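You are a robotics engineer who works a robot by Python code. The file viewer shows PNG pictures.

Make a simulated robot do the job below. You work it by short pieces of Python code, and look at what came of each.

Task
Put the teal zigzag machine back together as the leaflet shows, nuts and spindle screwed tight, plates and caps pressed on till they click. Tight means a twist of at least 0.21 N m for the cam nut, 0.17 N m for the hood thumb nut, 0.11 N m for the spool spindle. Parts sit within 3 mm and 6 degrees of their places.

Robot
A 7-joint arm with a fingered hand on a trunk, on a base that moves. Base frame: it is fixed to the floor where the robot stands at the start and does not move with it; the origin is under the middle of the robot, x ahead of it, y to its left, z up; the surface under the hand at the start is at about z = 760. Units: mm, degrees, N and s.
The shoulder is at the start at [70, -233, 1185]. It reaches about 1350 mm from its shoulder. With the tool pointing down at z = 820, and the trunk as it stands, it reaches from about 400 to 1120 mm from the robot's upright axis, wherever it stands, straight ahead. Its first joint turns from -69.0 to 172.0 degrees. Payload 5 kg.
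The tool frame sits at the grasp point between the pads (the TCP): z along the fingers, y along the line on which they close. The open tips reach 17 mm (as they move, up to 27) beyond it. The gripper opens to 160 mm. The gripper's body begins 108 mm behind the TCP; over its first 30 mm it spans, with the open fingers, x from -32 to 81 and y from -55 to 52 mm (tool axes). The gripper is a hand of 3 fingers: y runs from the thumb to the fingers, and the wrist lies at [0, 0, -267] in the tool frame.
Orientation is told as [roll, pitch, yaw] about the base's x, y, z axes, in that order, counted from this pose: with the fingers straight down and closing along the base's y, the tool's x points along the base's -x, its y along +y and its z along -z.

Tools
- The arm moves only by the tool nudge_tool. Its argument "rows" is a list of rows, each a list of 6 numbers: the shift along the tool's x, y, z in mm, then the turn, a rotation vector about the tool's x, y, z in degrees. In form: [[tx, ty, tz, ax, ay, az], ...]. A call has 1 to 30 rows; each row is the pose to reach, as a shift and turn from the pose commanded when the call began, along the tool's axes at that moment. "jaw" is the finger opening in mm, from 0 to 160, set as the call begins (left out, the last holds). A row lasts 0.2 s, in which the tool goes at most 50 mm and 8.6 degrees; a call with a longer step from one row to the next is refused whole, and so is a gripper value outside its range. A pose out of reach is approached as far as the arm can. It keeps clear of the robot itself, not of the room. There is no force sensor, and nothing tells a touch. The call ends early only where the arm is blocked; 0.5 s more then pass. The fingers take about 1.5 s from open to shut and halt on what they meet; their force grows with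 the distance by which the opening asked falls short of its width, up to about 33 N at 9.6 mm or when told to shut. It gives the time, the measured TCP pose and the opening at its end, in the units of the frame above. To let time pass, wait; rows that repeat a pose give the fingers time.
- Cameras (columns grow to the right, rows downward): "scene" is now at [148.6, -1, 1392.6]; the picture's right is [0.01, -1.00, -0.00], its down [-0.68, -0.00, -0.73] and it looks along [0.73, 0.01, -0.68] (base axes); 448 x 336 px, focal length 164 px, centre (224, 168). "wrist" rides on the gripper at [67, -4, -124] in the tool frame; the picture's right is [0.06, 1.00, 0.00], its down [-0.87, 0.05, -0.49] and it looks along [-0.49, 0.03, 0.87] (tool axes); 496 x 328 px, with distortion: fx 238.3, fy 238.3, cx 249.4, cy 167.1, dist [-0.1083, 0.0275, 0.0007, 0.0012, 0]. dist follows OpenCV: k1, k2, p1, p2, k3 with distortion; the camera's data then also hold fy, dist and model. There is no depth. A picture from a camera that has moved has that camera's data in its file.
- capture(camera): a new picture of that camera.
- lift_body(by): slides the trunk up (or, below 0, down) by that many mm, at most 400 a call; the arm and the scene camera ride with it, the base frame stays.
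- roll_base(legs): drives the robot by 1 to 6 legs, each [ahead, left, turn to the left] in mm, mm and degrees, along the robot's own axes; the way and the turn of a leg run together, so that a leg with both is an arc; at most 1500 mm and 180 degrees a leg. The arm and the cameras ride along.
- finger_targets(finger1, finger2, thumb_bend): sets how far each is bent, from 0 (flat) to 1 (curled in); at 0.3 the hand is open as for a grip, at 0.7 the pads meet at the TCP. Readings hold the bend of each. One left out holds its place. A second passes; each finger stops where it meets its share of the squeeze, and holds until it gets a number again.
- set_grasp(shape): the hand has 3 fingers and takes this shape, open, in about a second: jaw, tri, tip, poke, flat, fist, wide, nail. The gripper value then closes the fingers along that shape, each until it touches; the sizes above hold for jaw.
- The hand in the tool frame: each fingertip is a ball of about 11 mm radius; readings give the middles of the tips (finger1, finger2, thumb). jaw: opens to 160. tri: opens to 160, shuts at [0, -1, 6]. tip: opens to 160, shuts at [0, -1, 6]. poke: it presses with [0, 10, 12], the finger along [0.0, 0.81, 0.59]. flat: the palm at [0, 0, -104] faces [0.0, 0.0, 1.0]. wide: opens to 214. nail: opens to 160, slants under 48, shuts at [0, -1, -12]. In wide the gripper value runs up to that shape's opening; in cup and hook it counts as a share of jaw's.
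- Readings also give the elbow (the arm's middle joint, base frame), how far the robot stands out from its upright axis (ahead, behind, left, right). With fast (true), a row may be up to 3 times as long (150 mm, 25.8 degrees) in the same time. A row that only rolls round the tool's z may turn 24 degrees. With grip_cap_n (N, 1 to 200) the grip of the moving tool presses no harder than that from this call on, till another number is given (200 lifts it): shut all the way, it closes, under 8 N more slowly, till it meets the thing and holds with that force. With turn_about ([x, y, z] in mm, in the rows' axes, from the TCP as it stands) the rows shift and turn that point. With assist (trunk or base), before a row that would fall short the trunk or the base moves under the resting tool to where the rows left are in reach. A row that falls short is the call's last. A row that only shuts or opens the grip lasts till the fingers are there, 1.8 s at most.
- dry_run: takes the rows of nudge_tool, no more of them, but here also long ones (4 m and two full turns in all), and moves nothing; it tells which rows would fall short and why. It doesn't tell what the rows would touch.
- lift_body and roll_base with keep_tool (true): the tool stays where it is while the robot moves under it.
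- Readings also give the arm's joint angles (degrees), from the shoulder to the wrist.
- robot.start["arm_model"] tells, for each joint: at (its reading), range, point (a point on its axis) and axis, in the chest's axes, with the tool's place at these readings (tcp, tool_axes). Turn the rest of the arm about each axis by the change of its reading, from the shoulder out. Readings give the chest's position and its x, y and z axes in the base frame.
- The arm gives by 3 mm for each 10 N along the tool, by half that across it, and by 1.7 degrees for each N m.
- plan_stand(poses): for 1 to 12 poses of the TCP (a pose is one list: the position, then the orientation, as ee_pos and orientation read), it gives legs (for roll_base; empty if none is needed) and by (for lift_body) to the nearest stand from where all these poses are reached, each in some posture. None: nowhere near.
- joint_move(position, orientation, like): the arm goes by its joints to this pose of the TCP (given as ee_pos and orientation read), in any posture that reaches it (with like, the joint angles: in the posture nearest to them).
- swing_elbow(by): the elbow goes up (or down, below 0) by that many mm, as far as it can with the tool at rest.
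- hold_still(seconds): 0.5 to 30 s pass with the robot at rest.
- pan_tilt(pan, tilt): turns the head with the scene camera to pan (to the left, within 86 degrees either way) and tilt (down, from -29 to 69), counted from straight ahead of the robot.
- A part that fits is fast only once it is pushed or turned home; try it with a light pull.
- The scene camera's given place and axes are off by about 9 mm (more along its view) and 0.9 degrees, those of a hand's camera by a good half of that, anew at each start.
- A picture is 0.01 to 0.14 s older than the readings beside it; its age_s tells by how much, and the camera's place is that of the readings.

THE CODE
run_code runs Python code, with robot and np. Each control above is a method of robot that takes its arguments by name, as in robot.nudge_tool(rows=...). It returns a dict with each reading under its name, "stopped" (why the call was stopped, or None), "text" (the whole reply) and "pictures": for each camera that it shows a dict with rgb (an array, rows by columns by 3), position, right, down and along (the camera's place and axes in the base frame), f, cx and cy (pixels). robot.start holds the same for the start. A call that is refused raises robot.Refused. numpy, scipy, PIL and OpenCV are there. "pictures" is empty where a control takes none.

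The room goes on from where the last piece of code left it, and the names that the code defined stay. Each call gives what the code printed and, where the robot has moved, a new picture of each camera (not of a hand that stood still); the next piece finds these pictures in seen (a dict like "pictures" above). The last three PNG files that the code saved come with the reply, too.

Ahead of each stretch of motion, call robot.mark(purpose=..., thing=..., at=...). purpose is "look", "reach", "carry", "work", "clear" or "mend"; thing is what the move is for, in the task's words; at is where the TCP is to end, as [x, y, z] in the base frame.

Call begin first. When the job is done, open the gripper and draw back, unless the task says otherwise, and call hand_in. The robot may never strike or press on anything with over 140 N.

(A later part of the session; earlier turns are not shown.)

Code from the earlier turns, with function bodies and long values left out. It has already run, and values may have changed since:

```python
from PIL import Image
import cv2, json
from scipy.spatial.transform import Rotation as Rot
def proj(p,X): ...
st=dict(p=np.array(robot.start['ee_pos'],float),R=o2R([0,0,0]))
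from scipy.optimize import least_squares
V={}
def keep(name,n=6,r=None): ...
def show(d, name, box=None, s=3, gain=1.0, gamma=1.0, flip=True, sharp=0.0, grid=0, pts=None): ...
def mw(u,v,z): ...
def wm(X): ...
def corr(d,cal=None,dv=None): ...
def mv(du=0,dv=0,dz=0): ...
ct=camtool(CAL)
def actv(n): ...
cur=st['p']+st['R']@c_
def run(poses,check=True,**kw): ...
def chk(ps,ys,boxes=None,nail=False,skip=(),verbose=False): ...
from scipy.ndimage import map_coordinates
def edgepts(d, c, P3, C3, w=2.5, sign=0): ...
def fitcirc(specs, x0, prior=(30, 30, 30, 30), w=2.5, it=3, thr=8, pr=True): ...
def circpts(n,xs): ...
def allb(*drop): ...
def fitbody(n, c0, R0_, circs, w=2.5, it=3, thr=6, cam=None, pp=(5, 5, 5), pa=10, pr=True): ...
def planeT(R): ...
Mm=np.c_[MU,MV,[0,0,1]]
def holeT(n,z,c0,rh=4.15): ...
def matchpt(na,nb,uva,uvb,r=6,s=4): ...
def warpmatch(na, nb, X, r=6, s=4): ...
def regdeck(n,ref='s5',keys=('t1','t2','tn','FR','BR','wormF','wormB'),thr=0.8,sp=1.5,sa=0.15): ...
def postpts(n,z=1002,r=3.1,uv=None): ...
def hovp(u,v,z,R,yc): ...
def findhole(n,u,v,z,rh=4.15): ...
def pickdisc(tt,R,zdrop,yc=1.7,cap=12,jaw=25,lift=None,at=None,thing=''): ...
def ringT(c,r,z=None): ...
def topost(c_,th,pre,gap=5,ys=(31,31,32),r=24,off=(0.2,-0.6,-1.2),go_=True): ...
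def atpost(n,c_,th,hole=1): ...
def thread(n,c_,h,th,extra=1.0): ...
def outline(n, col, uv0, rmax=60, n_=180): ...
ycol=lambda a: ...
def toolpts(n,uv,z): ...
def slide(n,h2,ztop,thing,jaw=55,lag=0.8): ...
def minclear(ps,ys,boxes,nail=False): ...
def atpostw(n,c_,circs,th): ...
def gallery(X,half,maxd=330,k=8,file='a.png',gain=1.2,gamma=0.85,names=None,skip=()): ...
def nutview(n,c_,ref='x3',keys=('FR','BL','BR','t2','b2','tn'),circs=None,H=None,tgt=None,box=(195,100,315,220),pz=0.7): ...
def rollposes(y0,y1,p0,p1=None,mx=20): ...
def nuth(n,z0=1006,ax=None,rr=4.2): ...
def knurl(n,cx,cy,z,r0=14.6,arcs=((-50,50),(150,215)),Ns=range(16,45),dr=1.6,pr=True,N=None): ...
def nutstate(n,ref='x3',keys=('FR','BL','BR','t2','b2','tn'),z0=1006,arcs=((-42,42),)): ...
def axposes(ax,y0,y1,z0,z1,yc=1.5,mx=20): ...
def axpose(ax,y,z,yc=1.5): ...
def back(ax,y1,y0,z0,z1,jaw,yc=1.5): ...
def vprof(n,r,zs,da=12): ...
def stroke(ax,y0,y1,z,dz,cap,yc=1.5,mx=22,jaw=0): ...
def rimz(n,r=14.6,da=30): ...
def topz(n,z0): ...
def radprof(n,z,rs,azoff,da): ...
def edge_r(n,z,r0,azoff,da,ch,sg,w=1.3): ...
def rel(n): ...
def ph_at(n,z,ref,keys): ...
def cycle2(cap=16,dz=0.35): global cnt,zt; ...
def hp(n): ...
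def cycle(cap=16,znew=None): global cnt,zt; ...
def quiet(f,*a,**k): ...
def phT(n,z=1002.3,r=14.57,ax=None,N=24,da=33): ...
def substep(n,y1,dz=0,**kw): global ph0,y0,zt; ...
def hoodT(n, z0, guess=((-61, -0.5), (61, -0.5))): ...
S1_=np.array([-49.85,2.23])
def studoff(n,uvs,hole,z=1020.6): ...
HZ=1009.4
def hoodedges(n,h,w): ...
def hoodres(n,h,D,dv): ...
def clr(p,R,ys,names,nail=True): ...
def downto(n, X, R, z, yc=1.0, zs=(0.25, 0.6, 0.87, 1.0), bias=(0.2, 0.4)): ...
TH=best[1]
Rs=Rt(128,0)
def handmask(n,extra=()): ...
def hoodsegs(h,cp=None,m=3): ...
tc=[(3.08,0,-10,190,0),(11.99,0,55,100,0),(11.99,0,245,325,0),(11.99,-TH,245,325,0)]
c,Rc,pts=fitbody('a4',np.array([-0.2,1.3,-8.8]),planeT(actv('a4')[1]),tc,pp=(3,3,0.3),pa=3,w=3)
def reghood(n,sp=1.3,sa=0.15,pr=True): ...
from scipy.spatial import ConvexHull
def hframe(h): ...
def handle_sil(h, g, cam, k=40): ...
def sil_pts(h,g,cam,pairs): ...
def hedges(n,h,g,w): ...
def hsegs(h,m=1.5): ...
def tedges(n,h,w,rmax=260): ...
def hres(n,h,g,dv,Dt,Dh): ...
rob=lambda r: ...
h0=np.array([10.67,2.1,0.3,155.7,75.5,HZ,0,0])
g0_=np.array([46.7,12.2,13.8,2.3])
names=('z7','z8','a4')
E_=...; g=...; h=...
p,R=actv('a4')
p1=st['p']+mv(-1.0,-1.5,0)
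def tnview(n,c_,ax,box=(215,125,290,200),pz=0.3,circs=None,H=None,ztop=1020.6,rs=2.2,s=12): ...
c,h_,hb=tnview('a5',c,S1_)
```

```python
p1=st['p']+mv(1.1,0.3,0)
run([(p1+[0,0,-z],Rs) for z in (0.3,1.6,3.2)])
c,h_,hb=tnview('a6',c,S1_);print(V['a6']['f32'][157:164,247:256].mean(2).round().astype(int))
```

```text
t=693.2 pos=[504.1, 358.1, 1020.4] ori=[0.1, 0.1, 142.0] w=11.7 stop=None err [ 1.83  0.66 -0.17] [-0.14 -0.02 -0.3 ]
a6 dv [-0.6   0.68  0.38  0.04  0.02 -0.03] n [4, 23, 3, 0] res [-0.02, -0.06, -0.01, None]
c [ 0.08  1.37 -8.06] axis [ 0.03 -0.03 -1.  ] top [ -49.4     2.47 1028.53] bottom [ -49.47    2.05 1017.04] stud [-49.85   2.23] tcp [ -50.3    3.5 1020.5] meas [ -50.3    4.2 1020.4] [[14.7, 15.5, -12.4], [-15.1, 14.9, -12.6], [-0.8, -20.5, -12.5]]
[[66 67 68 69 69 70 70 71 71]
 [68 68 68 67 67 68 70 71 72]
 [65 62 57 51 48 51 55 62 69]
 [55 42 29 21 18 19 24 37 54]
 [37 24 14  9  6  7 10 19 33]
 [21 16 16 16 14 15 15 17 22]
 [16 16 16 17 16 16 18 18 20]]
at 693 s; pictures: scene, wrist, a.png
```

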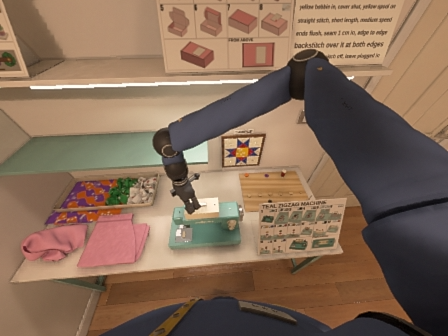

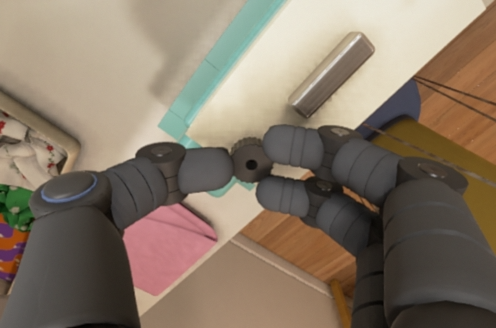

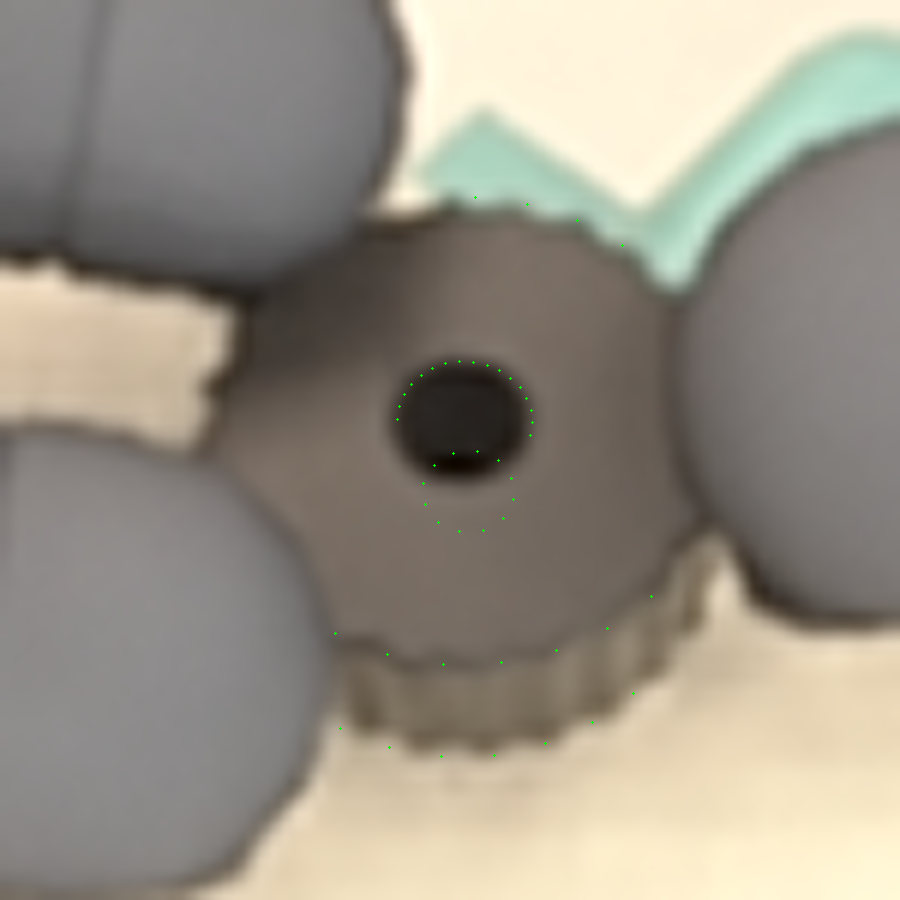

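```python
p1=st['p'].copy()
run([(p1+[0,0,-z],Rs) for z in (2.2,4.5)])
c,h_,hb=tnview('a7',c,S1_,pz=1.0)
```

```text
t=694.1 pos=[501.7, 357.7, 1016.6] ori=[0.1, 0.1, 142.0] w=11.9 stop=None err [-0.57  0.26  0.53] [-0.14 -0.02 -0.3 ]
a7 dv [ 0.59 -0.31 -0.34 -0.01 -0.02 -0.09] n [1, 20, 3, 0] res [-0.02, -0.04, 0.03, None]
c [-0.54  0.76 -6.52] axis [ 0.01 -0.05 -1.  ] top [ -50.66    1.9  1022.99] bottom [ -50.35    1.37 1011.51] stud [-49.85   2.23] tcp [ -50.7    2.8 1016.5] meas [ -50.5    1.8 1016.6] [[14.7, 15.4, -12.7], [-15.1, 14.9, -12.6], [-0.8, -20.5, -12.5]]
at 694 s; pictures: scene, wrist, a.png
```

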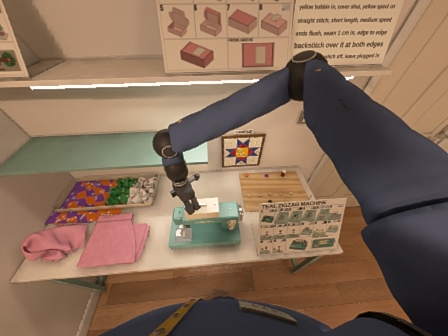

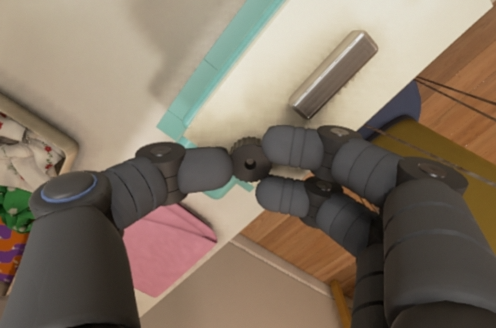

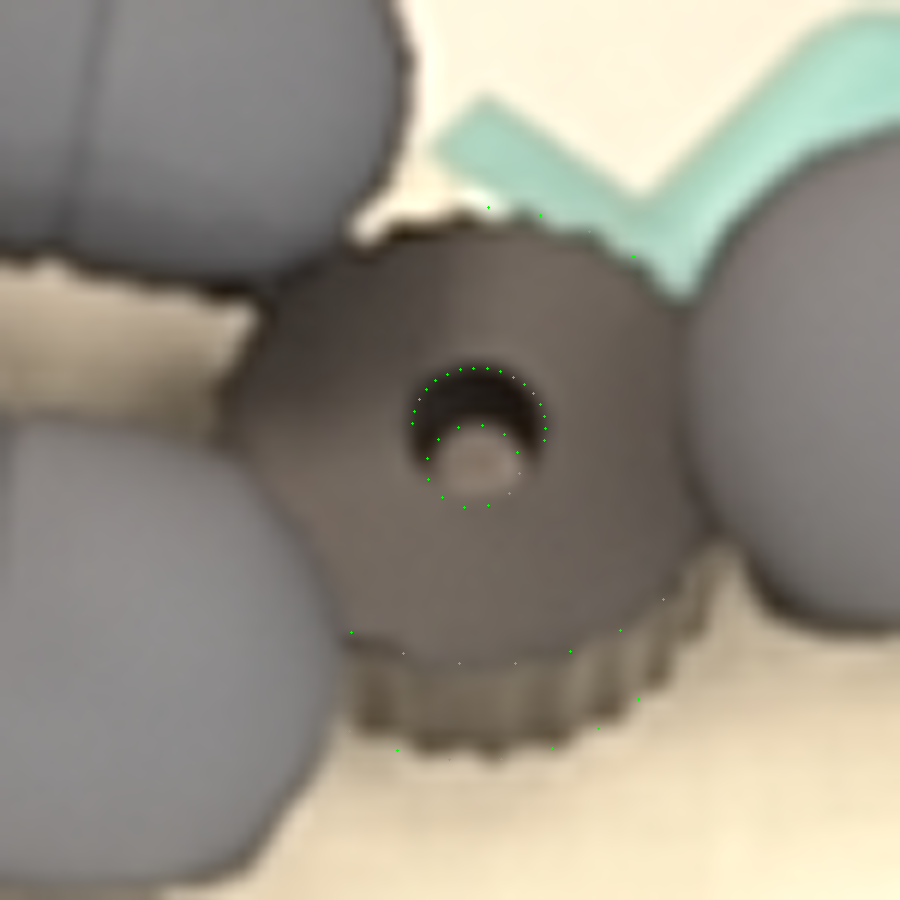

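```python
AXN=wm(st['p']+Rs@np.array([0,1.0,0]))[:2];zt=st['p'][2];print(AXN,zt)
robot.mark(purpose='work',thing='hood thumb nut',at=list(st['p']))
ps=[axpose(AXN,128,zt-1.3,1.0)]+axposes(AXN,128,30,zt-1.3,zt-1.6,1.0,22);chk(ps,(15,15,21),allb('stud1'),nail=True)
run(ps);zt-=1.6;print(st['r']['fingertips'])
def tnstate(n,ax,zg,r=11.99,show_=True):
    # nut top centre, stud top centre -> height of the nut over the stud's top; knurl phase
    keep(n);V[n]['dv']=np.zeros(6);p,R=actv(n)
    c2,Rc,pts=fitbody(n,R.T@(mw(ax[0],ax[1],zg)-p)*[0,0,1]+[0,1,0],planeT(R),[(3.08,0,10,170,0),(r,0,60,100,0),(r,0,245,325,0)],pp=(3,3,0.01),pa=0.01,w=3.5,pr=False)
    g=wm(p+R@c2);ph=knurl(n,g[0],g[1],g[2],r0=r,arcs=((-30,36),),N=24,pr=False)%15
    if show_: show(V[n],'a.png',(215,125,290,200),12,gain=1.3,gamma=0.8,sharp=0.4,pts=pts[::2])
    return c2,ph
print(tnstate('a8',S1_,1024.3))
```

```text
[-49.49   1.49] 1016.0708758370447
7 rows [(2.4, 'handle', 'th0', 6), (5.4, 'hood', 'th0', 6), (58.8, 'arm', 'th0', 6), (59.1, 'head', 'th0', 0), (63.3, 'stud2', 'th1', 6), (114.2, 'shelf', 'th2', 2), (127.3, 'col', 'th1', 6)]
t=695.9 pos=[503.6, 357.4, 1015.7] ori=[0.2, -0.1, 44.6] w=12.1 stop=None err [1.24 1.47 1.23] [0.21 0.07 0.3 ]
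[[14.7, 15.4, -12.7], [-15.4, 15.3, -12.0], [-0.8, -20.5, -12.5]]
(array([-0.63,  1.21, -7.65]), np.float64(10.029243372865466))
at 696 s; pictures: scene, wrist, a.png
```

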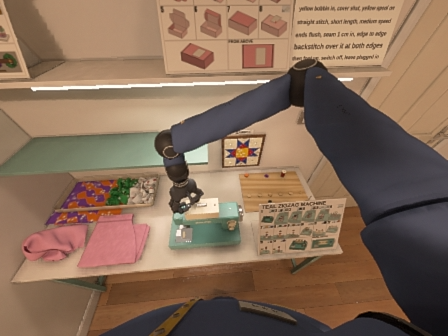

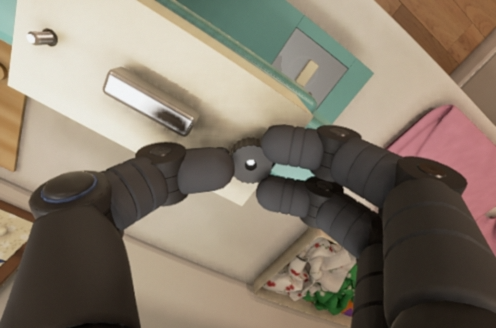

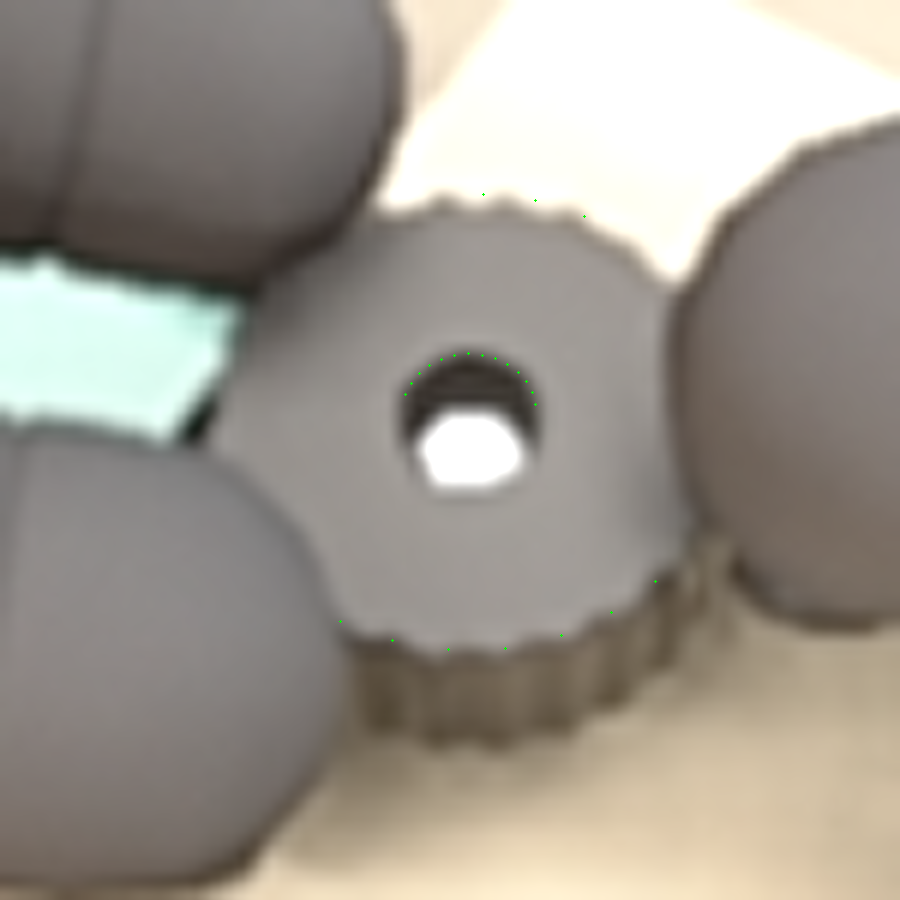

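```python
def depth(n,c2):
    # distance (mm, in the nut's top plane) between the hole's far edge and the stud top's far edge, along the view
    xs=np.arange(-5.5,5.5,0.04);P_=np.array([[[c2[0]+x,c2[1]+y-0.0*x,c2[2]] for x in xs] for y in (-0.6,-0.3,0,0.3,0.6)]);uv=proj(ct,P_.reshape(-1,3))
    g=map_coordinates(V[n]['f32'].mean(2),uv[:,::-1].T,order=3).reshape(5,-1).mean(0);i0=np.argmin(np.where((xs>-3.6)&(xs<0.5),g,1e9))
    face=np.median(g[xs<-4.5]);lo=g[i0];hi=g[i0:i0+85].max()
    j=np.where(g[i0:]>(lo+hi)/2)[0][0]+i0;k=np.where(g[:i0]>(lo+face)/2)[0][-1]
    return xs[j]-xs[k],xs[k]
TL=[];cnt=9
def tcycle(ax,Y0,Y1,dz=0.13,cap=10,jaw=22,split=False,pre='a',zg=1023):
    global zt,cnt
    quiet(back,AXN,Y1 if cur[0] is None else cur[0],Y0,zt,zt-dz,jaw,1.0);zt-=dz
    n=pre+str(cnt);cnt+=1;c2,ph=tnstate(n,ax,zg);dp,far=depth(n,c2)
    quiet(stroke,AXN,Y0,Y1+(7.5 if split else 0),zt,0,cap,1.0);fol=np.nan
    n2=pre+str(cnt);cnt+=1;c3,ph1=tnstate(n2,ax,zg,show_=False)
    if split:
        quiet(run,[axpose(AXN,Y1,zt,1.0)]);n2=pre+str(cnt);cnt+=1;c3,ph2=tnstate(n2,ax,zg,show_=False);fol=(ph1-ph2+3)%15-3;ph1=ph2
    cur[0]=Y1;r_=st['r']
    print(n,'t',r_['time_s'],'depth %.2f'%dp,'c',c2.round(1),'ph %.1f -> %.1f lost %.1f fol %.1f'%(ph,ph1,((ph1-ph+(Y0-Y1))+3)%15-3,fol),'| end',c3.round(1),'zerr %.1f yawerr %.1f'%(r_['ee_pos'][2]-zt,r_['orientation'][2]-14.3-Y1),r_['fingertips']);TL.append((n,dp,ph,ph1))
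    return dp,fol,r_['ee_pos'][2]-zt,c3
cur=[30];zt=1015.2
for i in range(3):
    dp,fol,ze,c3=tcycle(S1_,128,30)
    if ze>2.5 or abs(c3[0])>2.5: break
```

```text
a9 t 700.8 depth 3.28 c [-1.1  1.2 -7.8] ph 11.0 -> 9.3 lost 6.3 fol nan | end [-0.9  1.8 -8.2] zerr -0.2 yawerr -0.1 [[14.9, 16.1, -11.2], [-15.1, 16.1, -11.7], [-0.1, -18.8, -13.7]]
a11 t 705.7 depth 2.96 c [-0.2  1.9 -8.6] ph 10.2 -> 11.2 lost 9.0 fol nan | end [-0.8  2.2 -8.8] zerr -1.5 yawerr -0.4 [[14.7, 15.9, -12.9], [-14.9, 15.8, -12.1], [0.4, -18.6, -14.8]]
a13 t 710.7 depth 2.92 c [ 0.   2.1 -9.7] ph 1.7 -> 0.7 lost 7.0 fol nan | end [-0.4  2.5 -7.4] zerr 1.4 yawerr -0.4 [[15.4, 15.0, -12.8], [-15.1, 16.2, -10.6], [0.8, -17.9, -13.8]]
at 711 s; pictures: scene, wrist, a.png
```

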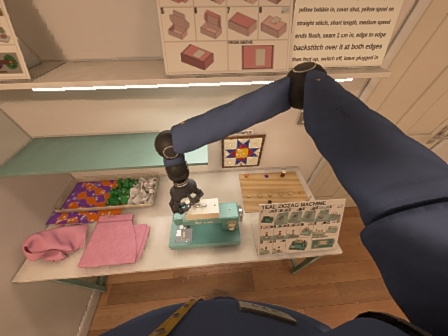

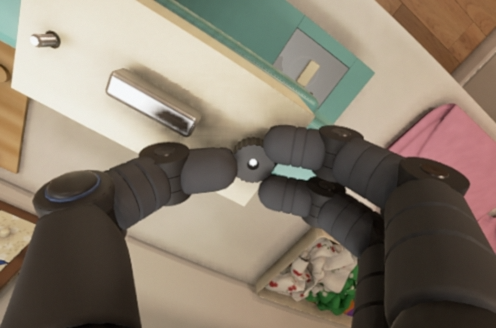

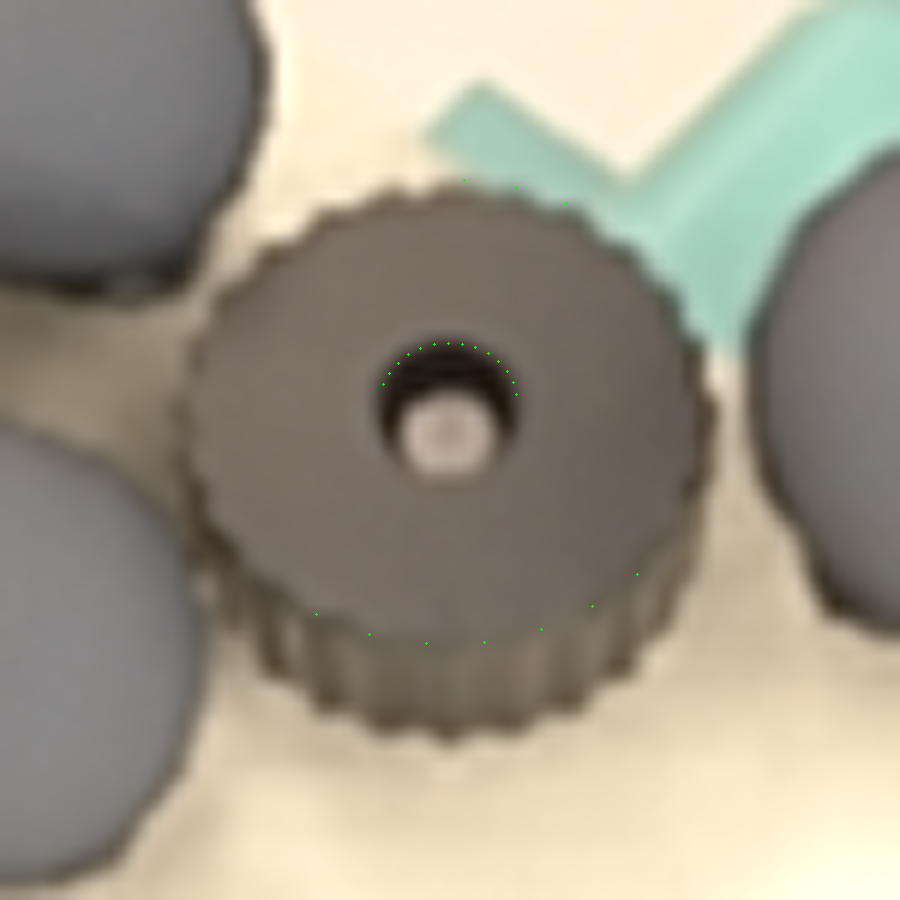

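```python
def tnph(n,N=None,zg=1024,ax=S1_,pr=True,r=11.99,H=11.3):
    V[n]['dv']=np.zeros(6);p,R=actv(n)
    c2,Rc,pts=fitbody(n,np.array([0,1,wm(p)[2]-zg]),planeT(R),[(3.08,0,10,170,0),(r,0,60,100,0),(r,0,245,325,0)],pp=(3,3,0.01),pa=0.01,w=3.5,pr=False)
    g=wm(p+R@c2);return knurl(n,g[0],g[1],g[2]-H,r0=r,arcs=((-35,48),),N=N,pr=pr)
for n in ('a7','a8','a9','a10','a11','a12','a13','a14'): tnph(n,24)
g=fitcirc({'u11':(0,360,0)},[420.5,136.5,778.5,12],prior=(4,4,0.001,0.3),w=4);knurl('u11',g[0],g[1],778.5,r0=g[3],arcs=((-180,180),))
L=[]
for n in ('a7','a8','a9','a10','a11','a12','a13','a14'):
    show(V[n],'t.png',(222,130,282,190),6,gain=1.3,gamma=0.8,sharp=0.5);im=np.array(Image.open('t.png'));cv2.putText(im,n,(4,16),0,0.6,(255,255,0),1);L.append(im)
Image.fromarray(np.vstack([np.hstack(L[::2]),np.hstack(L[1::2])])).save('t.png')
```

```text
a7 N 24 phase 6.82 (mod 15.00) amp 1860 top [(23, 1876), (24, 1860), (22, 1773), (25, 1727)] hand yaw 135.3
a8 N 24 phase 2.34 (mod 15.00) amp 1021 top [(25, 1032), (24, 1021), (26, 968), (23, 935)] hand yaw 38.4
a9 N 24 phase 2.46 (mod 15.00) amp 2317 top [(24, 2316), (23, 2267), (25, 2200), (22, 2052)] hand yaw 135.9
a10 N 24 phase 2.24 (mod 15.00) amp 1098 top [(25, 1103), (24, 1098), (26, 1024), (23, 1010)] hand yaw 38.4
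a11 N 24 phase 1.23 (mod 15.00) amp 1952 top [(23, 1969), (24, 1951), (22, 1878), (25, 1825)] hand yaw 136.6
a12 N 24 phase 3.91 (mod 15.00) amp 1215 top [(24, 1214), (25, 1209), (23, 1131), (26, 1119)] hand yaw 38.4
a13 N 24 phase 3.62 (mod 15.00) amp 1865 top [(24, 1865), (23, 1838), (25, 1760), (22, 1681)] hand yaw 136.7
a14 N 24 phase 8.88 (mod 15.00) amp 991 top [(24, 990), (25, 987), (23, 927), (26, 918)] hand yaw 38.7
circle [420.2  137.93 778.5   12.09] D=24.2 n [72] rms px 0.43
u11 N 23 phase 15.25 (mod 15.65) amp 2858 top [(23, 2858), (24, 1789), (22, 1781), (26, 1585)] hand yaw 86.9
at 711 s; pictures: t.png
```

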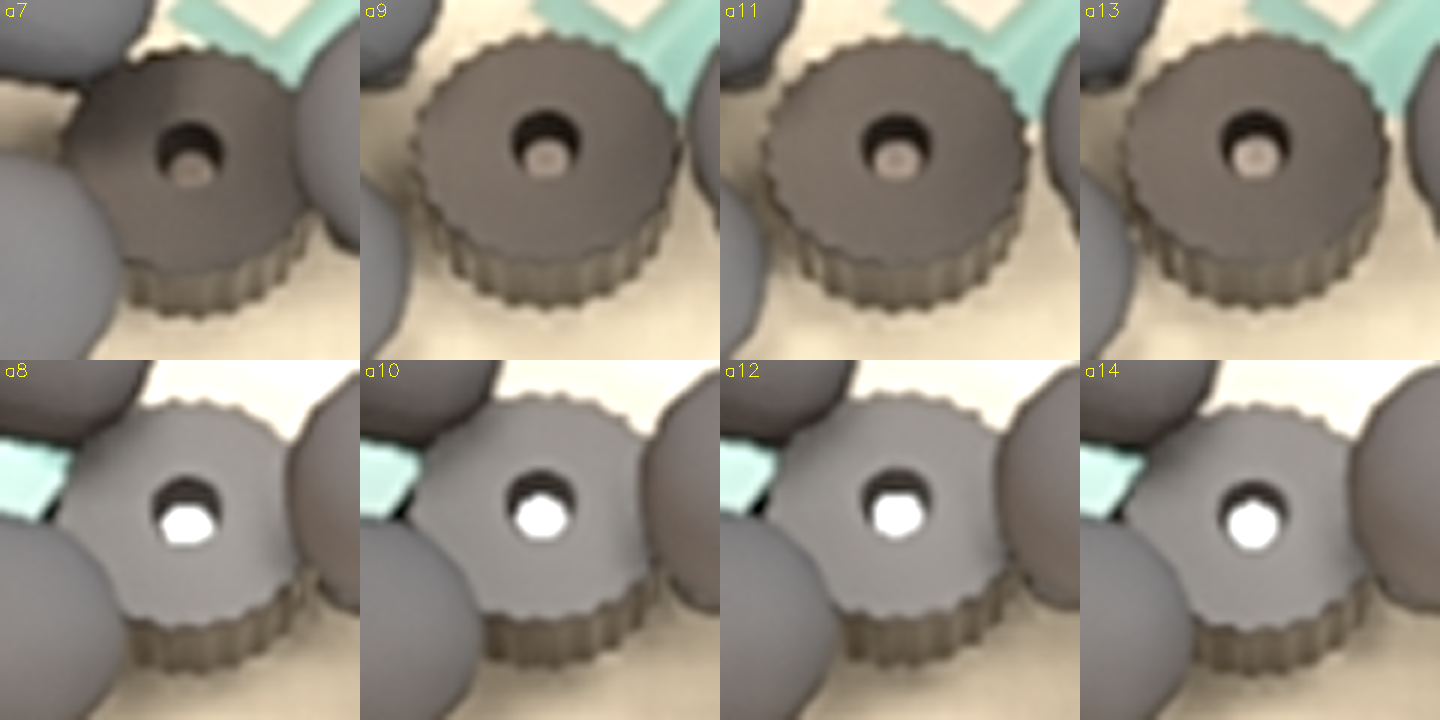

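```python
def tnstate(n,ax,zg,r=11.99,show_=True,H=11.3):
    keep(n);V[n]['dv']=np.zeros(6);p,R=actv(n);zt_=0.5*(wm(p)[2]+V[n]['meas'][0][2])-zg
    c2,Rc,pts=fitbody(n,np.array([0,1.5,zt_]),planeT(R),[(3.08,0,10,170,0),(r,0,60,100,0),(r,0,245,325,0)],pp=(3,3,0.01),pa=0.01,w=3.5,pr=False)
    g=wm(p+R@c2);ph=knurl(n,g[0],g[1],g[2]-H,r0=r,arcs=((-35,48),),N=24,pr=False)%15
    if show_: show(V[n],'a.png',(215,125,290,200),12,gain=1.3,gamma=0.8,sharp=0.4,pts=pts[::2])
    return c2,ph
zg=1023.5
for i in range(5):
    dp,fol,ze,c3=tcycle(S1_,128,30,cap=14,zg=zg);zg=1020.6+(dp-1.0)/0.58-0.3
    if ze>2.5 or abs(c3[0])>2.5 or dp<1.6: break
print(zt,zg)
```

```text
a15 t 715.8 depth 2.68 c [-0.1  1.9 -8.9] ph 7.8 -> 2.4 lost 2.6 fol nan | end [-0.3  1.9 -9. ] zerr -0.1 yawerr -0.7 [[14.9, 15.9, -10.7], [-15.7, 14.9, -10.5], [0.6, -19.1, -13.0]]
a17 t 720.8 depth 2.56 c [-0.2  1.9 -9.3] ph 1.4 -> 12.8 lost 4.4 fol nan | end [-0.2  2.6 -9. ] zerr -0.4 yawerr -0.3 [[14.6, 16.7, -11.8], [-15.0, 16.4, -12.4], [0.1, -19.2, -12.5]]
a19 t 725.9 depth 2.36 c [-0.4  1.5 -9.1] ph 12.1 -> 4.7 lost 0.6 fol nan | end [-0.5  2.4 -8.3] zerr -0.0 yawerr -0.5 [[14.9, 16.2, -11.7], [-14.5, 15.8, -12.2], [0.2, -18.8, -13.9]]
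a21 t 730.3 depth 2.36 c [-0.2  0.2 -8.8] ph 8.9 -> 5.1 lost 4.2 fol nan | end [ 0.   2.5 -8.4] zerr 0.2 yawerr -0.1 [[14.7, 15.8, -11.9], [-13.9, 16.8, -11.8], [0.3, -17.9, -14.0]]
a23 t 734.9 depth 2.24 c [-0.   0.6 -7.8] ph 11.1 -> 4.7 lost 1.6 fol nan | end [-0.1  2.4 -8.7] zerr -0.5 yawerr -0.6 [[14.8, 16.1, -11.4], [-15.7, 16.2, -12.0], [-0.1, -18.2, -13.5]]
1014.1600000000001 1022.4379310344829
at 735 s; pictures: scene, wrist, a.png
```

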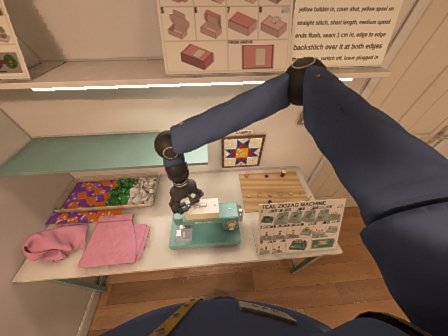

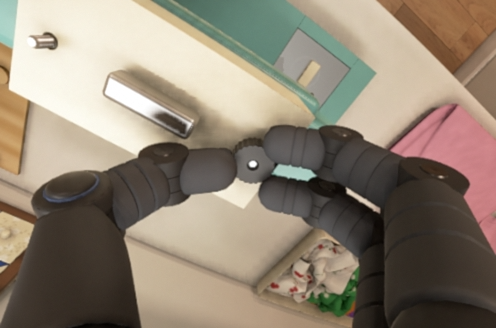

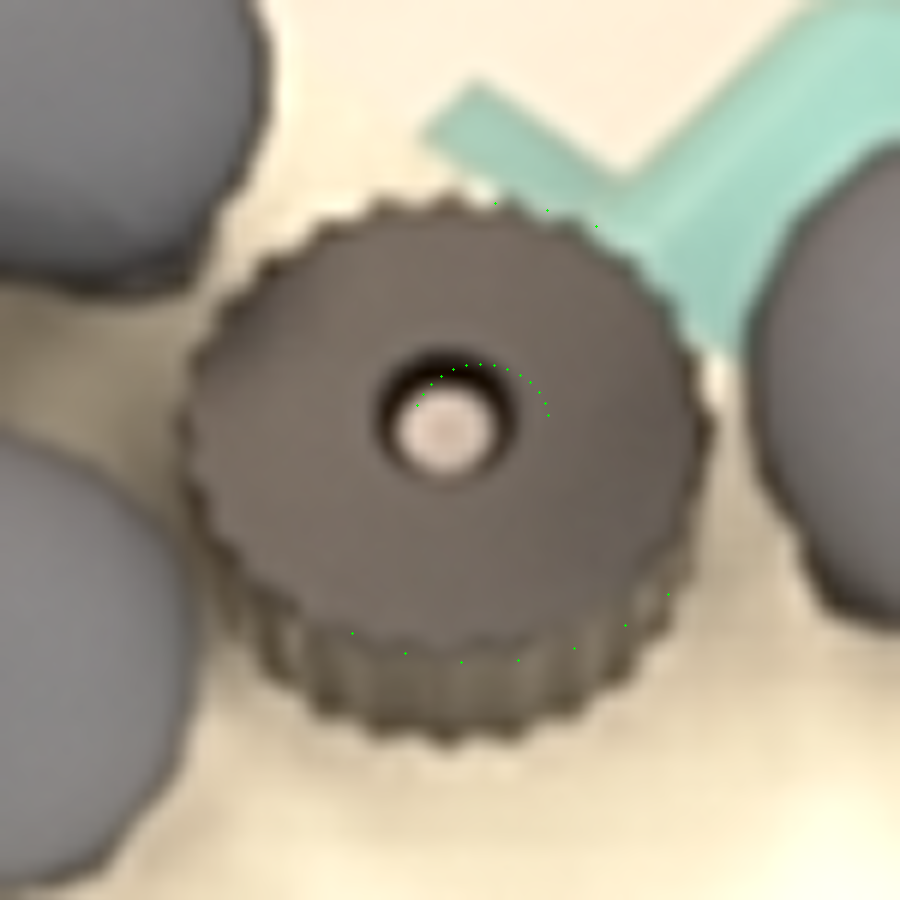

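```python
import inspect
robot.mark(purpose='work',thing='hood thumb nut',at=list(map(float,st['p'])))
for i in range(3):
    dp,fol,ze,c3=tcycle(S1_,128,30,cap=14,zg=zg,dz=0.08)
    zg-=0.27
    if abs(st['r']['orientation'][2]-14.3-30)>0.2+0.0 and st['r']['orientation'][2]-14.3-30>0.2: print('resist');break
print(zt,zg)
```

```text
a25 t 739.3 depth 2.08 c [-0.2  1.1 -8.9] ph 14.1 -> 10.4 lost 4.3 fol nan | end [-0.5  2.4 -8.3] zerr -0.5 yawerr -0.1 [[15.0, 15.3, -11.8], [-14.5, 15.9, -13.1], [0.4, -19.2, -14.5]]
a27 t 744.2 depth 1.84 c [ 0.6  1.1 -8.7] ph 0.8 -> 3.1 lost 10.3 fol nan | end [-0.   2.5 -8.3] zerr -1.0 yawerr -0.4 [[14.5, 16.4, -11.0], [-15.0, 16.2, -10.8], [0.2, -18.5, -13.7]]
a29 t 749.3 depth 1.84 c [ 0.5  1.4 -8. ] ph 4.4 -> 1.2 lost 4.8 fol nan | end [-0.1  3.  -7.2] zerr 1.3 yawerr -0.5 [[14.5, 15.6, -10.9], [-14.9, 16.1, -12.3], [-0.7, -18.8, -14.0]]
1013.92 1021.6279310344829
at 749 s; pictures: scene, wrist, a.png
```

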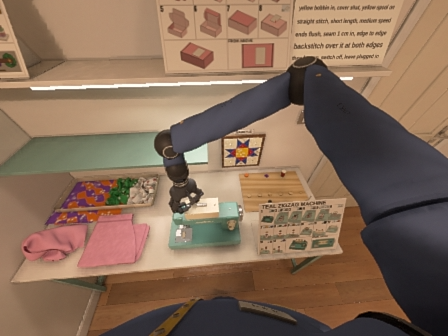

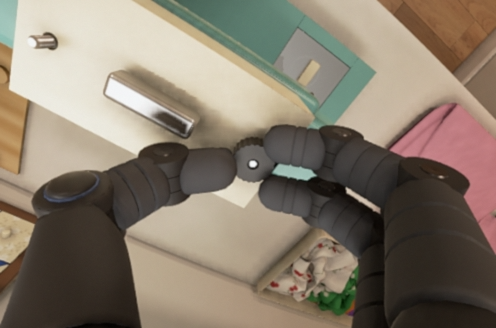

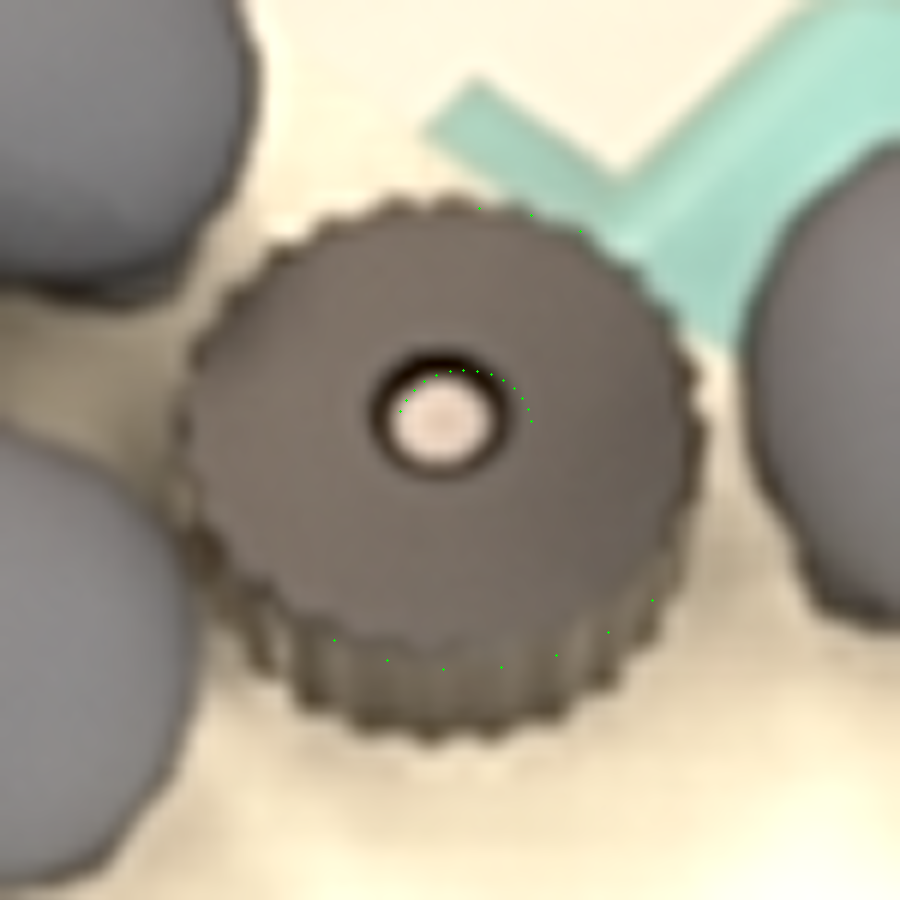

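```python
print(TL)
def holepx(n,box=(235,145,270,180)):
    g=V[n]['f32'].mean(2);best=None
    # ring template : dark ring radius ~5px w/ bright centre
    sub=cv2.resize(g[box[1]-10:box[3]+10,box[0]-10:box[2]+10],None,fx=6,fy=6,interpolation=cv2.INTER_CUBIC)
    k=cv2.GaussianBlur(sub,(0,0),10)-cv2.GaussianBlur(sub,(0,0),26)
    yy,xx=np.mgrid[-40:41,-40:41];rr=np.hypot(xx,yy)/6
    T=(rr<3.2)*1.0/((rr<3.2).sum())-((rr>4)&(rr<5.6))*1.0/(((rr>4)&(rr<5.6)).sum())
    k=cv2.filter2D(sub,-1,T.astype(np.float32));k[:60]=0;k[-60:]=0;k[:,:60]=0;k[:,-60:]=0
    j,i=np.unravel_index(np.argmax(k),k.shape)
    return np.array([(i+0.5)/6-0.5+box[0]-10,(j+0.5)/6-0.5+box[1]-10]),k.max()
ims=[]
for n in [t[0] for t in TL]:
    uv,s=holepx(n);print(n,uv.round(1),round(s))
    g=V[n]['f32'];M=np.array([[1/14,0,uv[0]-9],[0,1/14,uv[1]-9]],np.float32)
    im=cv2.warpAffine(g,M,(252,252),flags=cv2.INTER_CUBIC|cv2.WARP_INVERSE_MAP);im=np.clip(255*(np.clip(im,0,255)/255)**0.8,0,255).astype(np.uint8).copy();cv2.putText(im,n,(4,16),0,0.5,(0,255,0));ims.append(im)
while len(ims)%4: ims.append(np.zeros_like(ims[0]))
Image.fromarray(np.vstack([np.hstack(ims[i:i+4]) for i in range(0,len(ims),4)])).save('b.png')
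```

```text
[('a9', np.float64(3.280000000000003), np.float64(10.980904345339685), np.float64(9.27621417569432)), ('a11', np.float64(2.9600000000000026), np.float64(10.201021672793438), np.float64(11.249520963101705)), ('a13', np.float64(2.9200000000000026), np.float64(1.7226483696680264), np.float64(0.7120507552647218)), ('a15', np.float64(2.6800000000000024), np.float64(7.773786503461156), np.float64(2.393686927830895)), ('a17', np.float64(2.5600000000000023), np.float64(1.3811562490223555), np.float64(12.798415299342967)), ('a19', np.float64(2.360000000000002), np.float64(12.096312241136289), np.float64(4.686095542958972)), ('a21', np.float64(2.360000000000002), np.float64(8.903639782766845), np.float64(5.1115782627627215)), ('a23', np.float64(2.240000000000002), np.float64(11.121300578679367), np.float64(4.720879285451939)), ('a25', np.float64(2.080000000000002), np.float64(14.115768729395487), np.float64(10.37808191428513)), ('a27', np.float64(1.8400000000000016), np.float64(0.7886461134469247), np.float64(3.1139618007998604)), ('a29', np.float64(1.8400000000000016), np.float64(4.416400277865652), np.float64(1.2322883170436325))]
a9 [268.9 179.4] 50
a11 [251.9 162.8] 49
a13 [252.2 163.2] 62
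a15 [251.9 163.4] 67
a17 [251.9 163.9] 75
a19 [251.1 164.4] 81
a21 [252.2 164.8] 89
a23 [252.4 163.8] 89
a25 [252.4 165.2] 96
a27 [251.9 164.4] 94
a29 [252.8 164.4] 102
at 749 s; pictures: b.png
```

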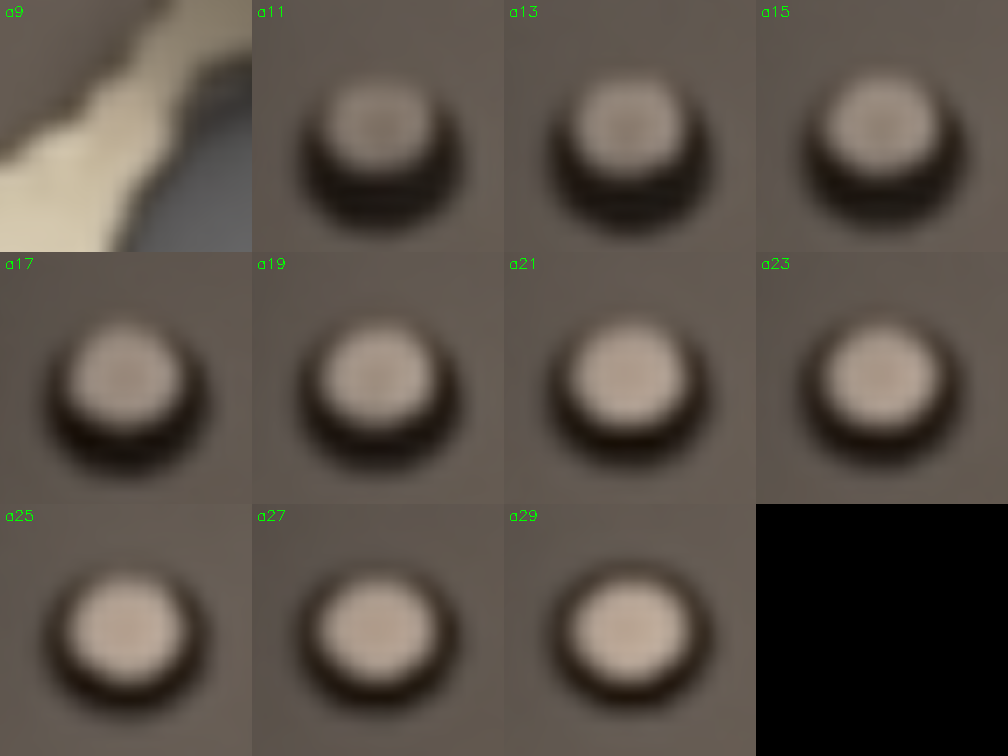

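```python
from scipy.special import erf
def studfit(n,zt_,guess=None,pr=False):
    # model of hole + stud top in the nut's top plane (tool frame)
    g=V[n]['f32'].mean(2)
    xs=np.arange(-9,9.01,0.25);X,Y=np.meshgrid(xs,xs+2,indexing='ij');uv=proj(ct,np.c_[X.ravel(),Y.ravel(),np.full(X.size,zt_)])
    I=map_coordinates(g,uv[:,::-1].T,order=3).reshape(X.shape)
    rr=np.hypot(*np.mgrid[-20:21,-20:21])*0.25
    T=(rr<5)*(rr>3.6)*1.0;T/=T.sum();T2=(rr<3.1)*(rr>2.3)*1.0;T2/=T2.sum()
    k=cv2.filter2D(I.astype(np.float32),-1,(T-T2).astype(np.float32))/ (cv2.filter2D(I.astype(np.float32),-1,T.astype(np.float32)))
    k[:20]=-9;k[-20:]=-9;k[:,:20]=-9;k[:,-20:]=-9
    i,j=np.unravel_index(np.argmax(k),k.shape);c0=np.array([X[i,j],Y[i,j]])
    m=np.hypot(X-c0[0],Y-c0[1])<5.0;x_,y_,I_=X[m],Y[m],I[m]
    S=lambda d,s:0.5*(1+erf(d/s/np.sqrt(2)))
    def mod(p):
        h=S(3.08-np.hypot(x_-p[0],y_-p[1]),0.36);s=S(2.25-np.hypot(x_-p[0]-p[2],y_-p[1]-p[3]),0.36)
        face=p[4]+p[7]*(x_-c0[0])+p[8]*(y_-c0[1])
        return face*(1-h)+h*(p[5]+(p[6]-p[5])*s)
    f=np.median(I_);s=least_squares(lambda p:mod(p)-I_,[c0[0],c0[1],0.5,0,f,10,I_.max(),0,0]);p=s.x
    if pr: print(n,'hole',p[:2].round(2),'off',p[2:4].round(2),'lv',p[4:7].round(0),'rms %.1f'%np.sqrt(np.mean(s.fun**2)))
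    return np.array([p[0],p[1],zt_]),p[2]
zgs=np.linspace(1024.4,1021.9,len(TL))
for (n,*_),z_ in zip(TL,zgs):
    p,R=actv(n);studfit(n,V[n]['cmd'][0][2]-z_,pr=True)
for n in ['a26','a28','a30']: studfit(n,V[n]['cmd'][0][2]-1021.9,pr=True)
```

```text
a9 hole [-0.14  1.22] off [ 2.17 -0.24] lv [67. 12. 92.] rms 4.2
a11 hole [0.21 2.07] off [ 1.93 -0.2 ] lv [67. 13. 97.] rms 4.0
a13 hole [-0.09  2.19] off [ 1.73 -0.16] lv [ 66.  12. 110.] rms 5.6
a15 hole [-0.09  2.08] off [ 1.6  -0.19] lv [ 67.  13. 116.] rms 4.7
a17 hole [-0.33  2.02] off [ 1.41 -0.13] lv [ 64.   9. 120.] rms 4.8
a19 hole [-0.59  1.66] off [ 1.34 -0.15] lv [ 66.  10. 126.] rms 4.8
a21 hole [-0.71  2.18] off [ 1.14 -0.07] lv [ 67.  10. 136.] rms 4.7
a23 hole [-0.11  2.24] off [ 1.04 -0.03] lv [ 66.   9. 131.] rms 4.5
a25 hole [-1.02  2.37] off [ 0.88 -0.05] lv [ 69.  11. 141.] rms 5.0
a27 hole [-0.48  2.02] off [ 0.73 -0.03] lv [ 64.   9. 134.] rms 4.3
a29 hole [-0.42  2.52] off [ 0.55 -0.03] lv [ 68.   7. 144.] rms 4.5
a26 hole [-0.93  1.96] off [ 0.84 -0.08] lv [104.  37. 241.] rms 7.6
a28 hole [-0.37  2.18] off [ 0.75 -0.31] lv [103.  36. 236.] rms 6.7
a30 hole [0.24 2.44] off [ 0.44 -0.2 ] lv [100.  29. 229.] rms 7.3
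at 749 s; pictures: none, as the robot has not moved
```

```python
def tnstate(n,ax,zg,r=11.99,show_=True,H=11.3):
    keep(n);V[n]['dv']=np.zeros(6);p,R=actv(n);zt_=0.5*(wm(p)[2]+V[n]['meas'][0][2])-zg
    c2,off=studfit(n,zt_);V[n]['off']=off;V[n]['c2']=c2
    g=wm(p+R@c2);ph=knurl(n,g[0],g[1],g[2]-H,r0=r,arcs=((-35,48),),N=24,pr=False)%15
    if show_:
        a_=np.radians(np.arange(0,360,12));pts=np.vstack([proj(ct,c2+np.c_[rr*np.cos(a_),rr*np.sin(a_),0*a_]) for rr in (3.08,r)])
        show(V[n],'a.png',(215,125,290,200),10,gain=1.3,gamma=0.8,sharp=0.4,pts=pts)
    return c2,ph
def depth(n,c2): return V[n]['off'],0
zg=1021.5
for i in range(2):
    dp,fol,ze,c3=tcycle(S1_,128,30,cap=14,zg=zg,dz=0.08,split=True);zg-=0.27
    print('off at end',V['a%d'%(cnt-1)]['off'])
    if not 4.5<fol<10.5: break
```

```text
a31 t 755.0 depth 0.54 c [-0.8  2.8 -8. ] ph 13.5 -> 14.2 lost 8.6 fol 7.5 | end [-0.5  2.5 -8. ] zerr -0.5 yawerr -0.2 [[14.4, 16.7, -12.0], [-15.4, 16.8, -11.5], [0.4, -18.7, -13.2]]
off at end 0.35505183077947905
a34 t 760.5 depth 0.33 c [-0.4  1.9 -8.1] ph 14.1 -> 12.9 lost 6.8 fol 6.7 | end [ 0.2  2.  -7.7] zerr 0.5 yawerr -0.0 [[14.9, 16.6, -10.6], [-15.2, 16.2, -11.4], [0.1, -19.1, -13.0]]
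off at end 0.17008717947573546
at 760 s; pictures: scene, wrist, a.png
```

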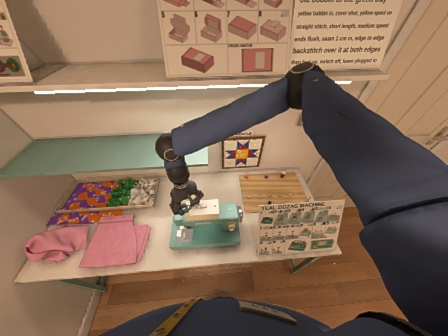

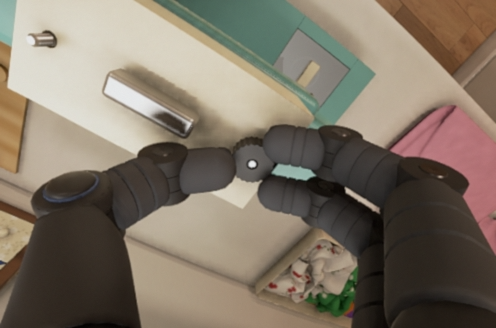

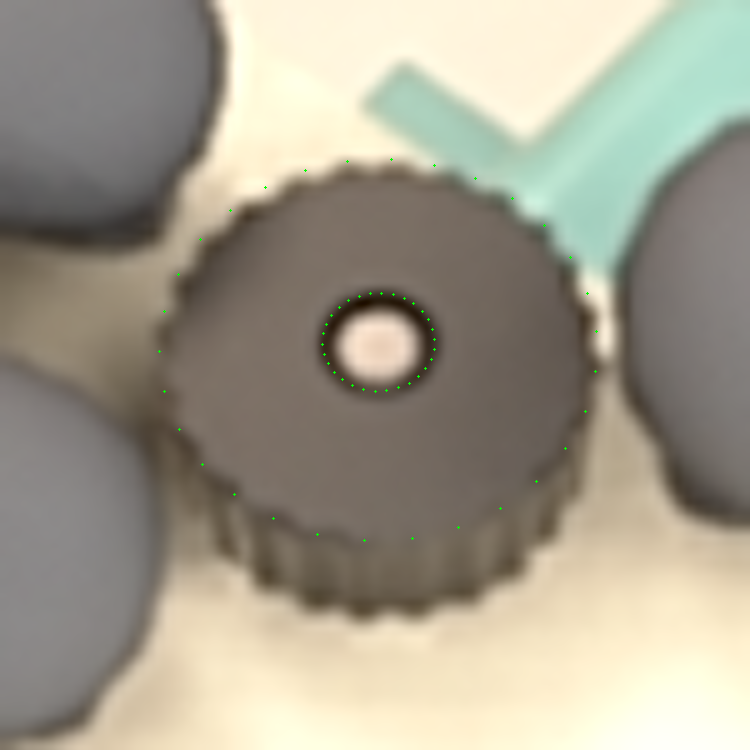

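```python
for i in range(2):
    dp,fol,ze,c3=tcycle(S1_,128,30,cap=14,zg=zg,dz=0.06,split=True);zg-=0.2
    print('off at end',V['a%d'%(cnt-1)]['off'])
    if not 5.5<fol<10.5: break
print(zt,zg)
```

```text
a37 t 766.0 depth 0.38 c [-0.4  2.  -8.3] ph 11.6 -> 11.0 lost 7.4 fol 7.1 | end [ 0.1  2.3 -7.2] zerr 0.0 yawerr -0.6 [[15.4, 16.0, -10.3], [-15.3, 15.4, -12.0], [-0.5, -18.7, -12.7]]
off at end 0.17970041524411542
a40 t 771.7 depth 0.38 c [-0.7  1.9 -7.7] ph 10.6 -> 4.5 lost 1.9 fol 6.8 | end [-0.7  2.4 -6.9] zerr 0.5 yawerr -0.4 [[15.4, 17.4, -11.2], [-14.4, 16.9, -10.6], [0.4, -19.7, -13.3]]
off at end 0.05426351412979606
1013.64 1020.56
at 772 s; pictures: scene, wrist, a.png
```

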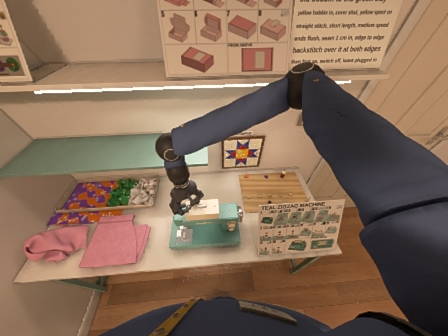

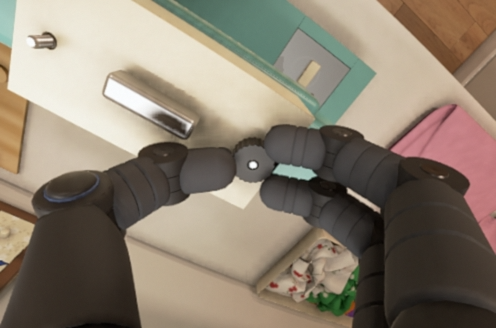

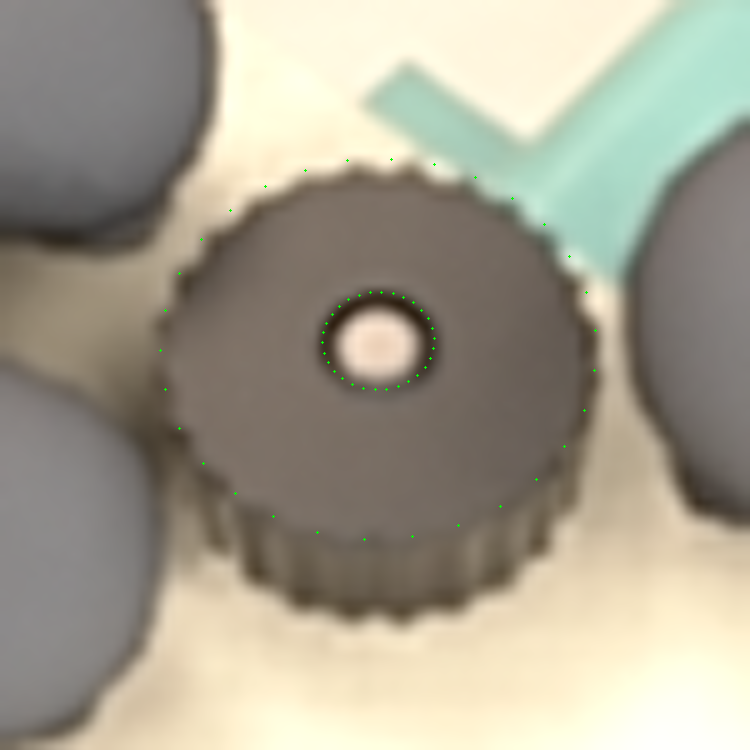

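```python
def gal(ns,half=9,s=14,cols=4,gam=0.8,file='b.png',gain=1.0):
    ims=[]
    for n in ns:
        c2=V[n].get('c2')
        if c2 is None: c2,_=studfit(n,-8)
        uv=proj(ct,c2[None])[0]
        g=V[n]['f32'];M=np.array([[1/s,0,uv[0]-half],[0,1/s,uv[1]-half]],np.float32)
        im=cv2.warpAffine(g,M,(2*half*s,2*half*s),flags=cv2.INTER_CUBIC|cv2.WARP_INVERSE_MAP);im=np.clip(255*(np.clip(im*gain,0,255)/255)**gam,0,255).astype(np.uint8)[::-1,::-1].copy();cv2.putText(im,n,(4,16),0,0.5,(0,255,0));ims.append(im)
    while len(ims)%cols: ims.append(np.zeros_like(ims[0]))
    Image.fromarray(np.vstack([np.hstack(ims[i:i+cols]) for i in range(0,len(ims),cols)])).save(file)
gal(['a25','a27','a29','a31','a34','a37','a40','a26','a28','a30','a33','a36','a39','a42'],cols=4,s=14)
gal(['a31','a34','a37','a40','a32','a33','a35','a36','a38','a39','a41','a42'],half=32,s=5,cols=4,file='c.png',gain=1.3)
for n in ['a31','a34','a37','a40']: studfit(n,V[n]['c2'][2],pr=True)
```

```text
a31 hole [-0.81  2.81] off [ 0.54 -0.  ] lv [ 66.  10. 142.] rms 4.7
a34 hole [-0.45  1.88] off [0.33 0.  ] lv [ 67.   8. 148.] rms 4.8
a37 hole [-0.41  1.97] off [0.38 0.02] lv [ 69.  14. 150.] rms 4.8
a40 hole [-0.73  1.91] off [0.38 0.02] lv [ 69.  17. 149.] rms 5.0
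at 772 s; pictures: b.png, c.png
```

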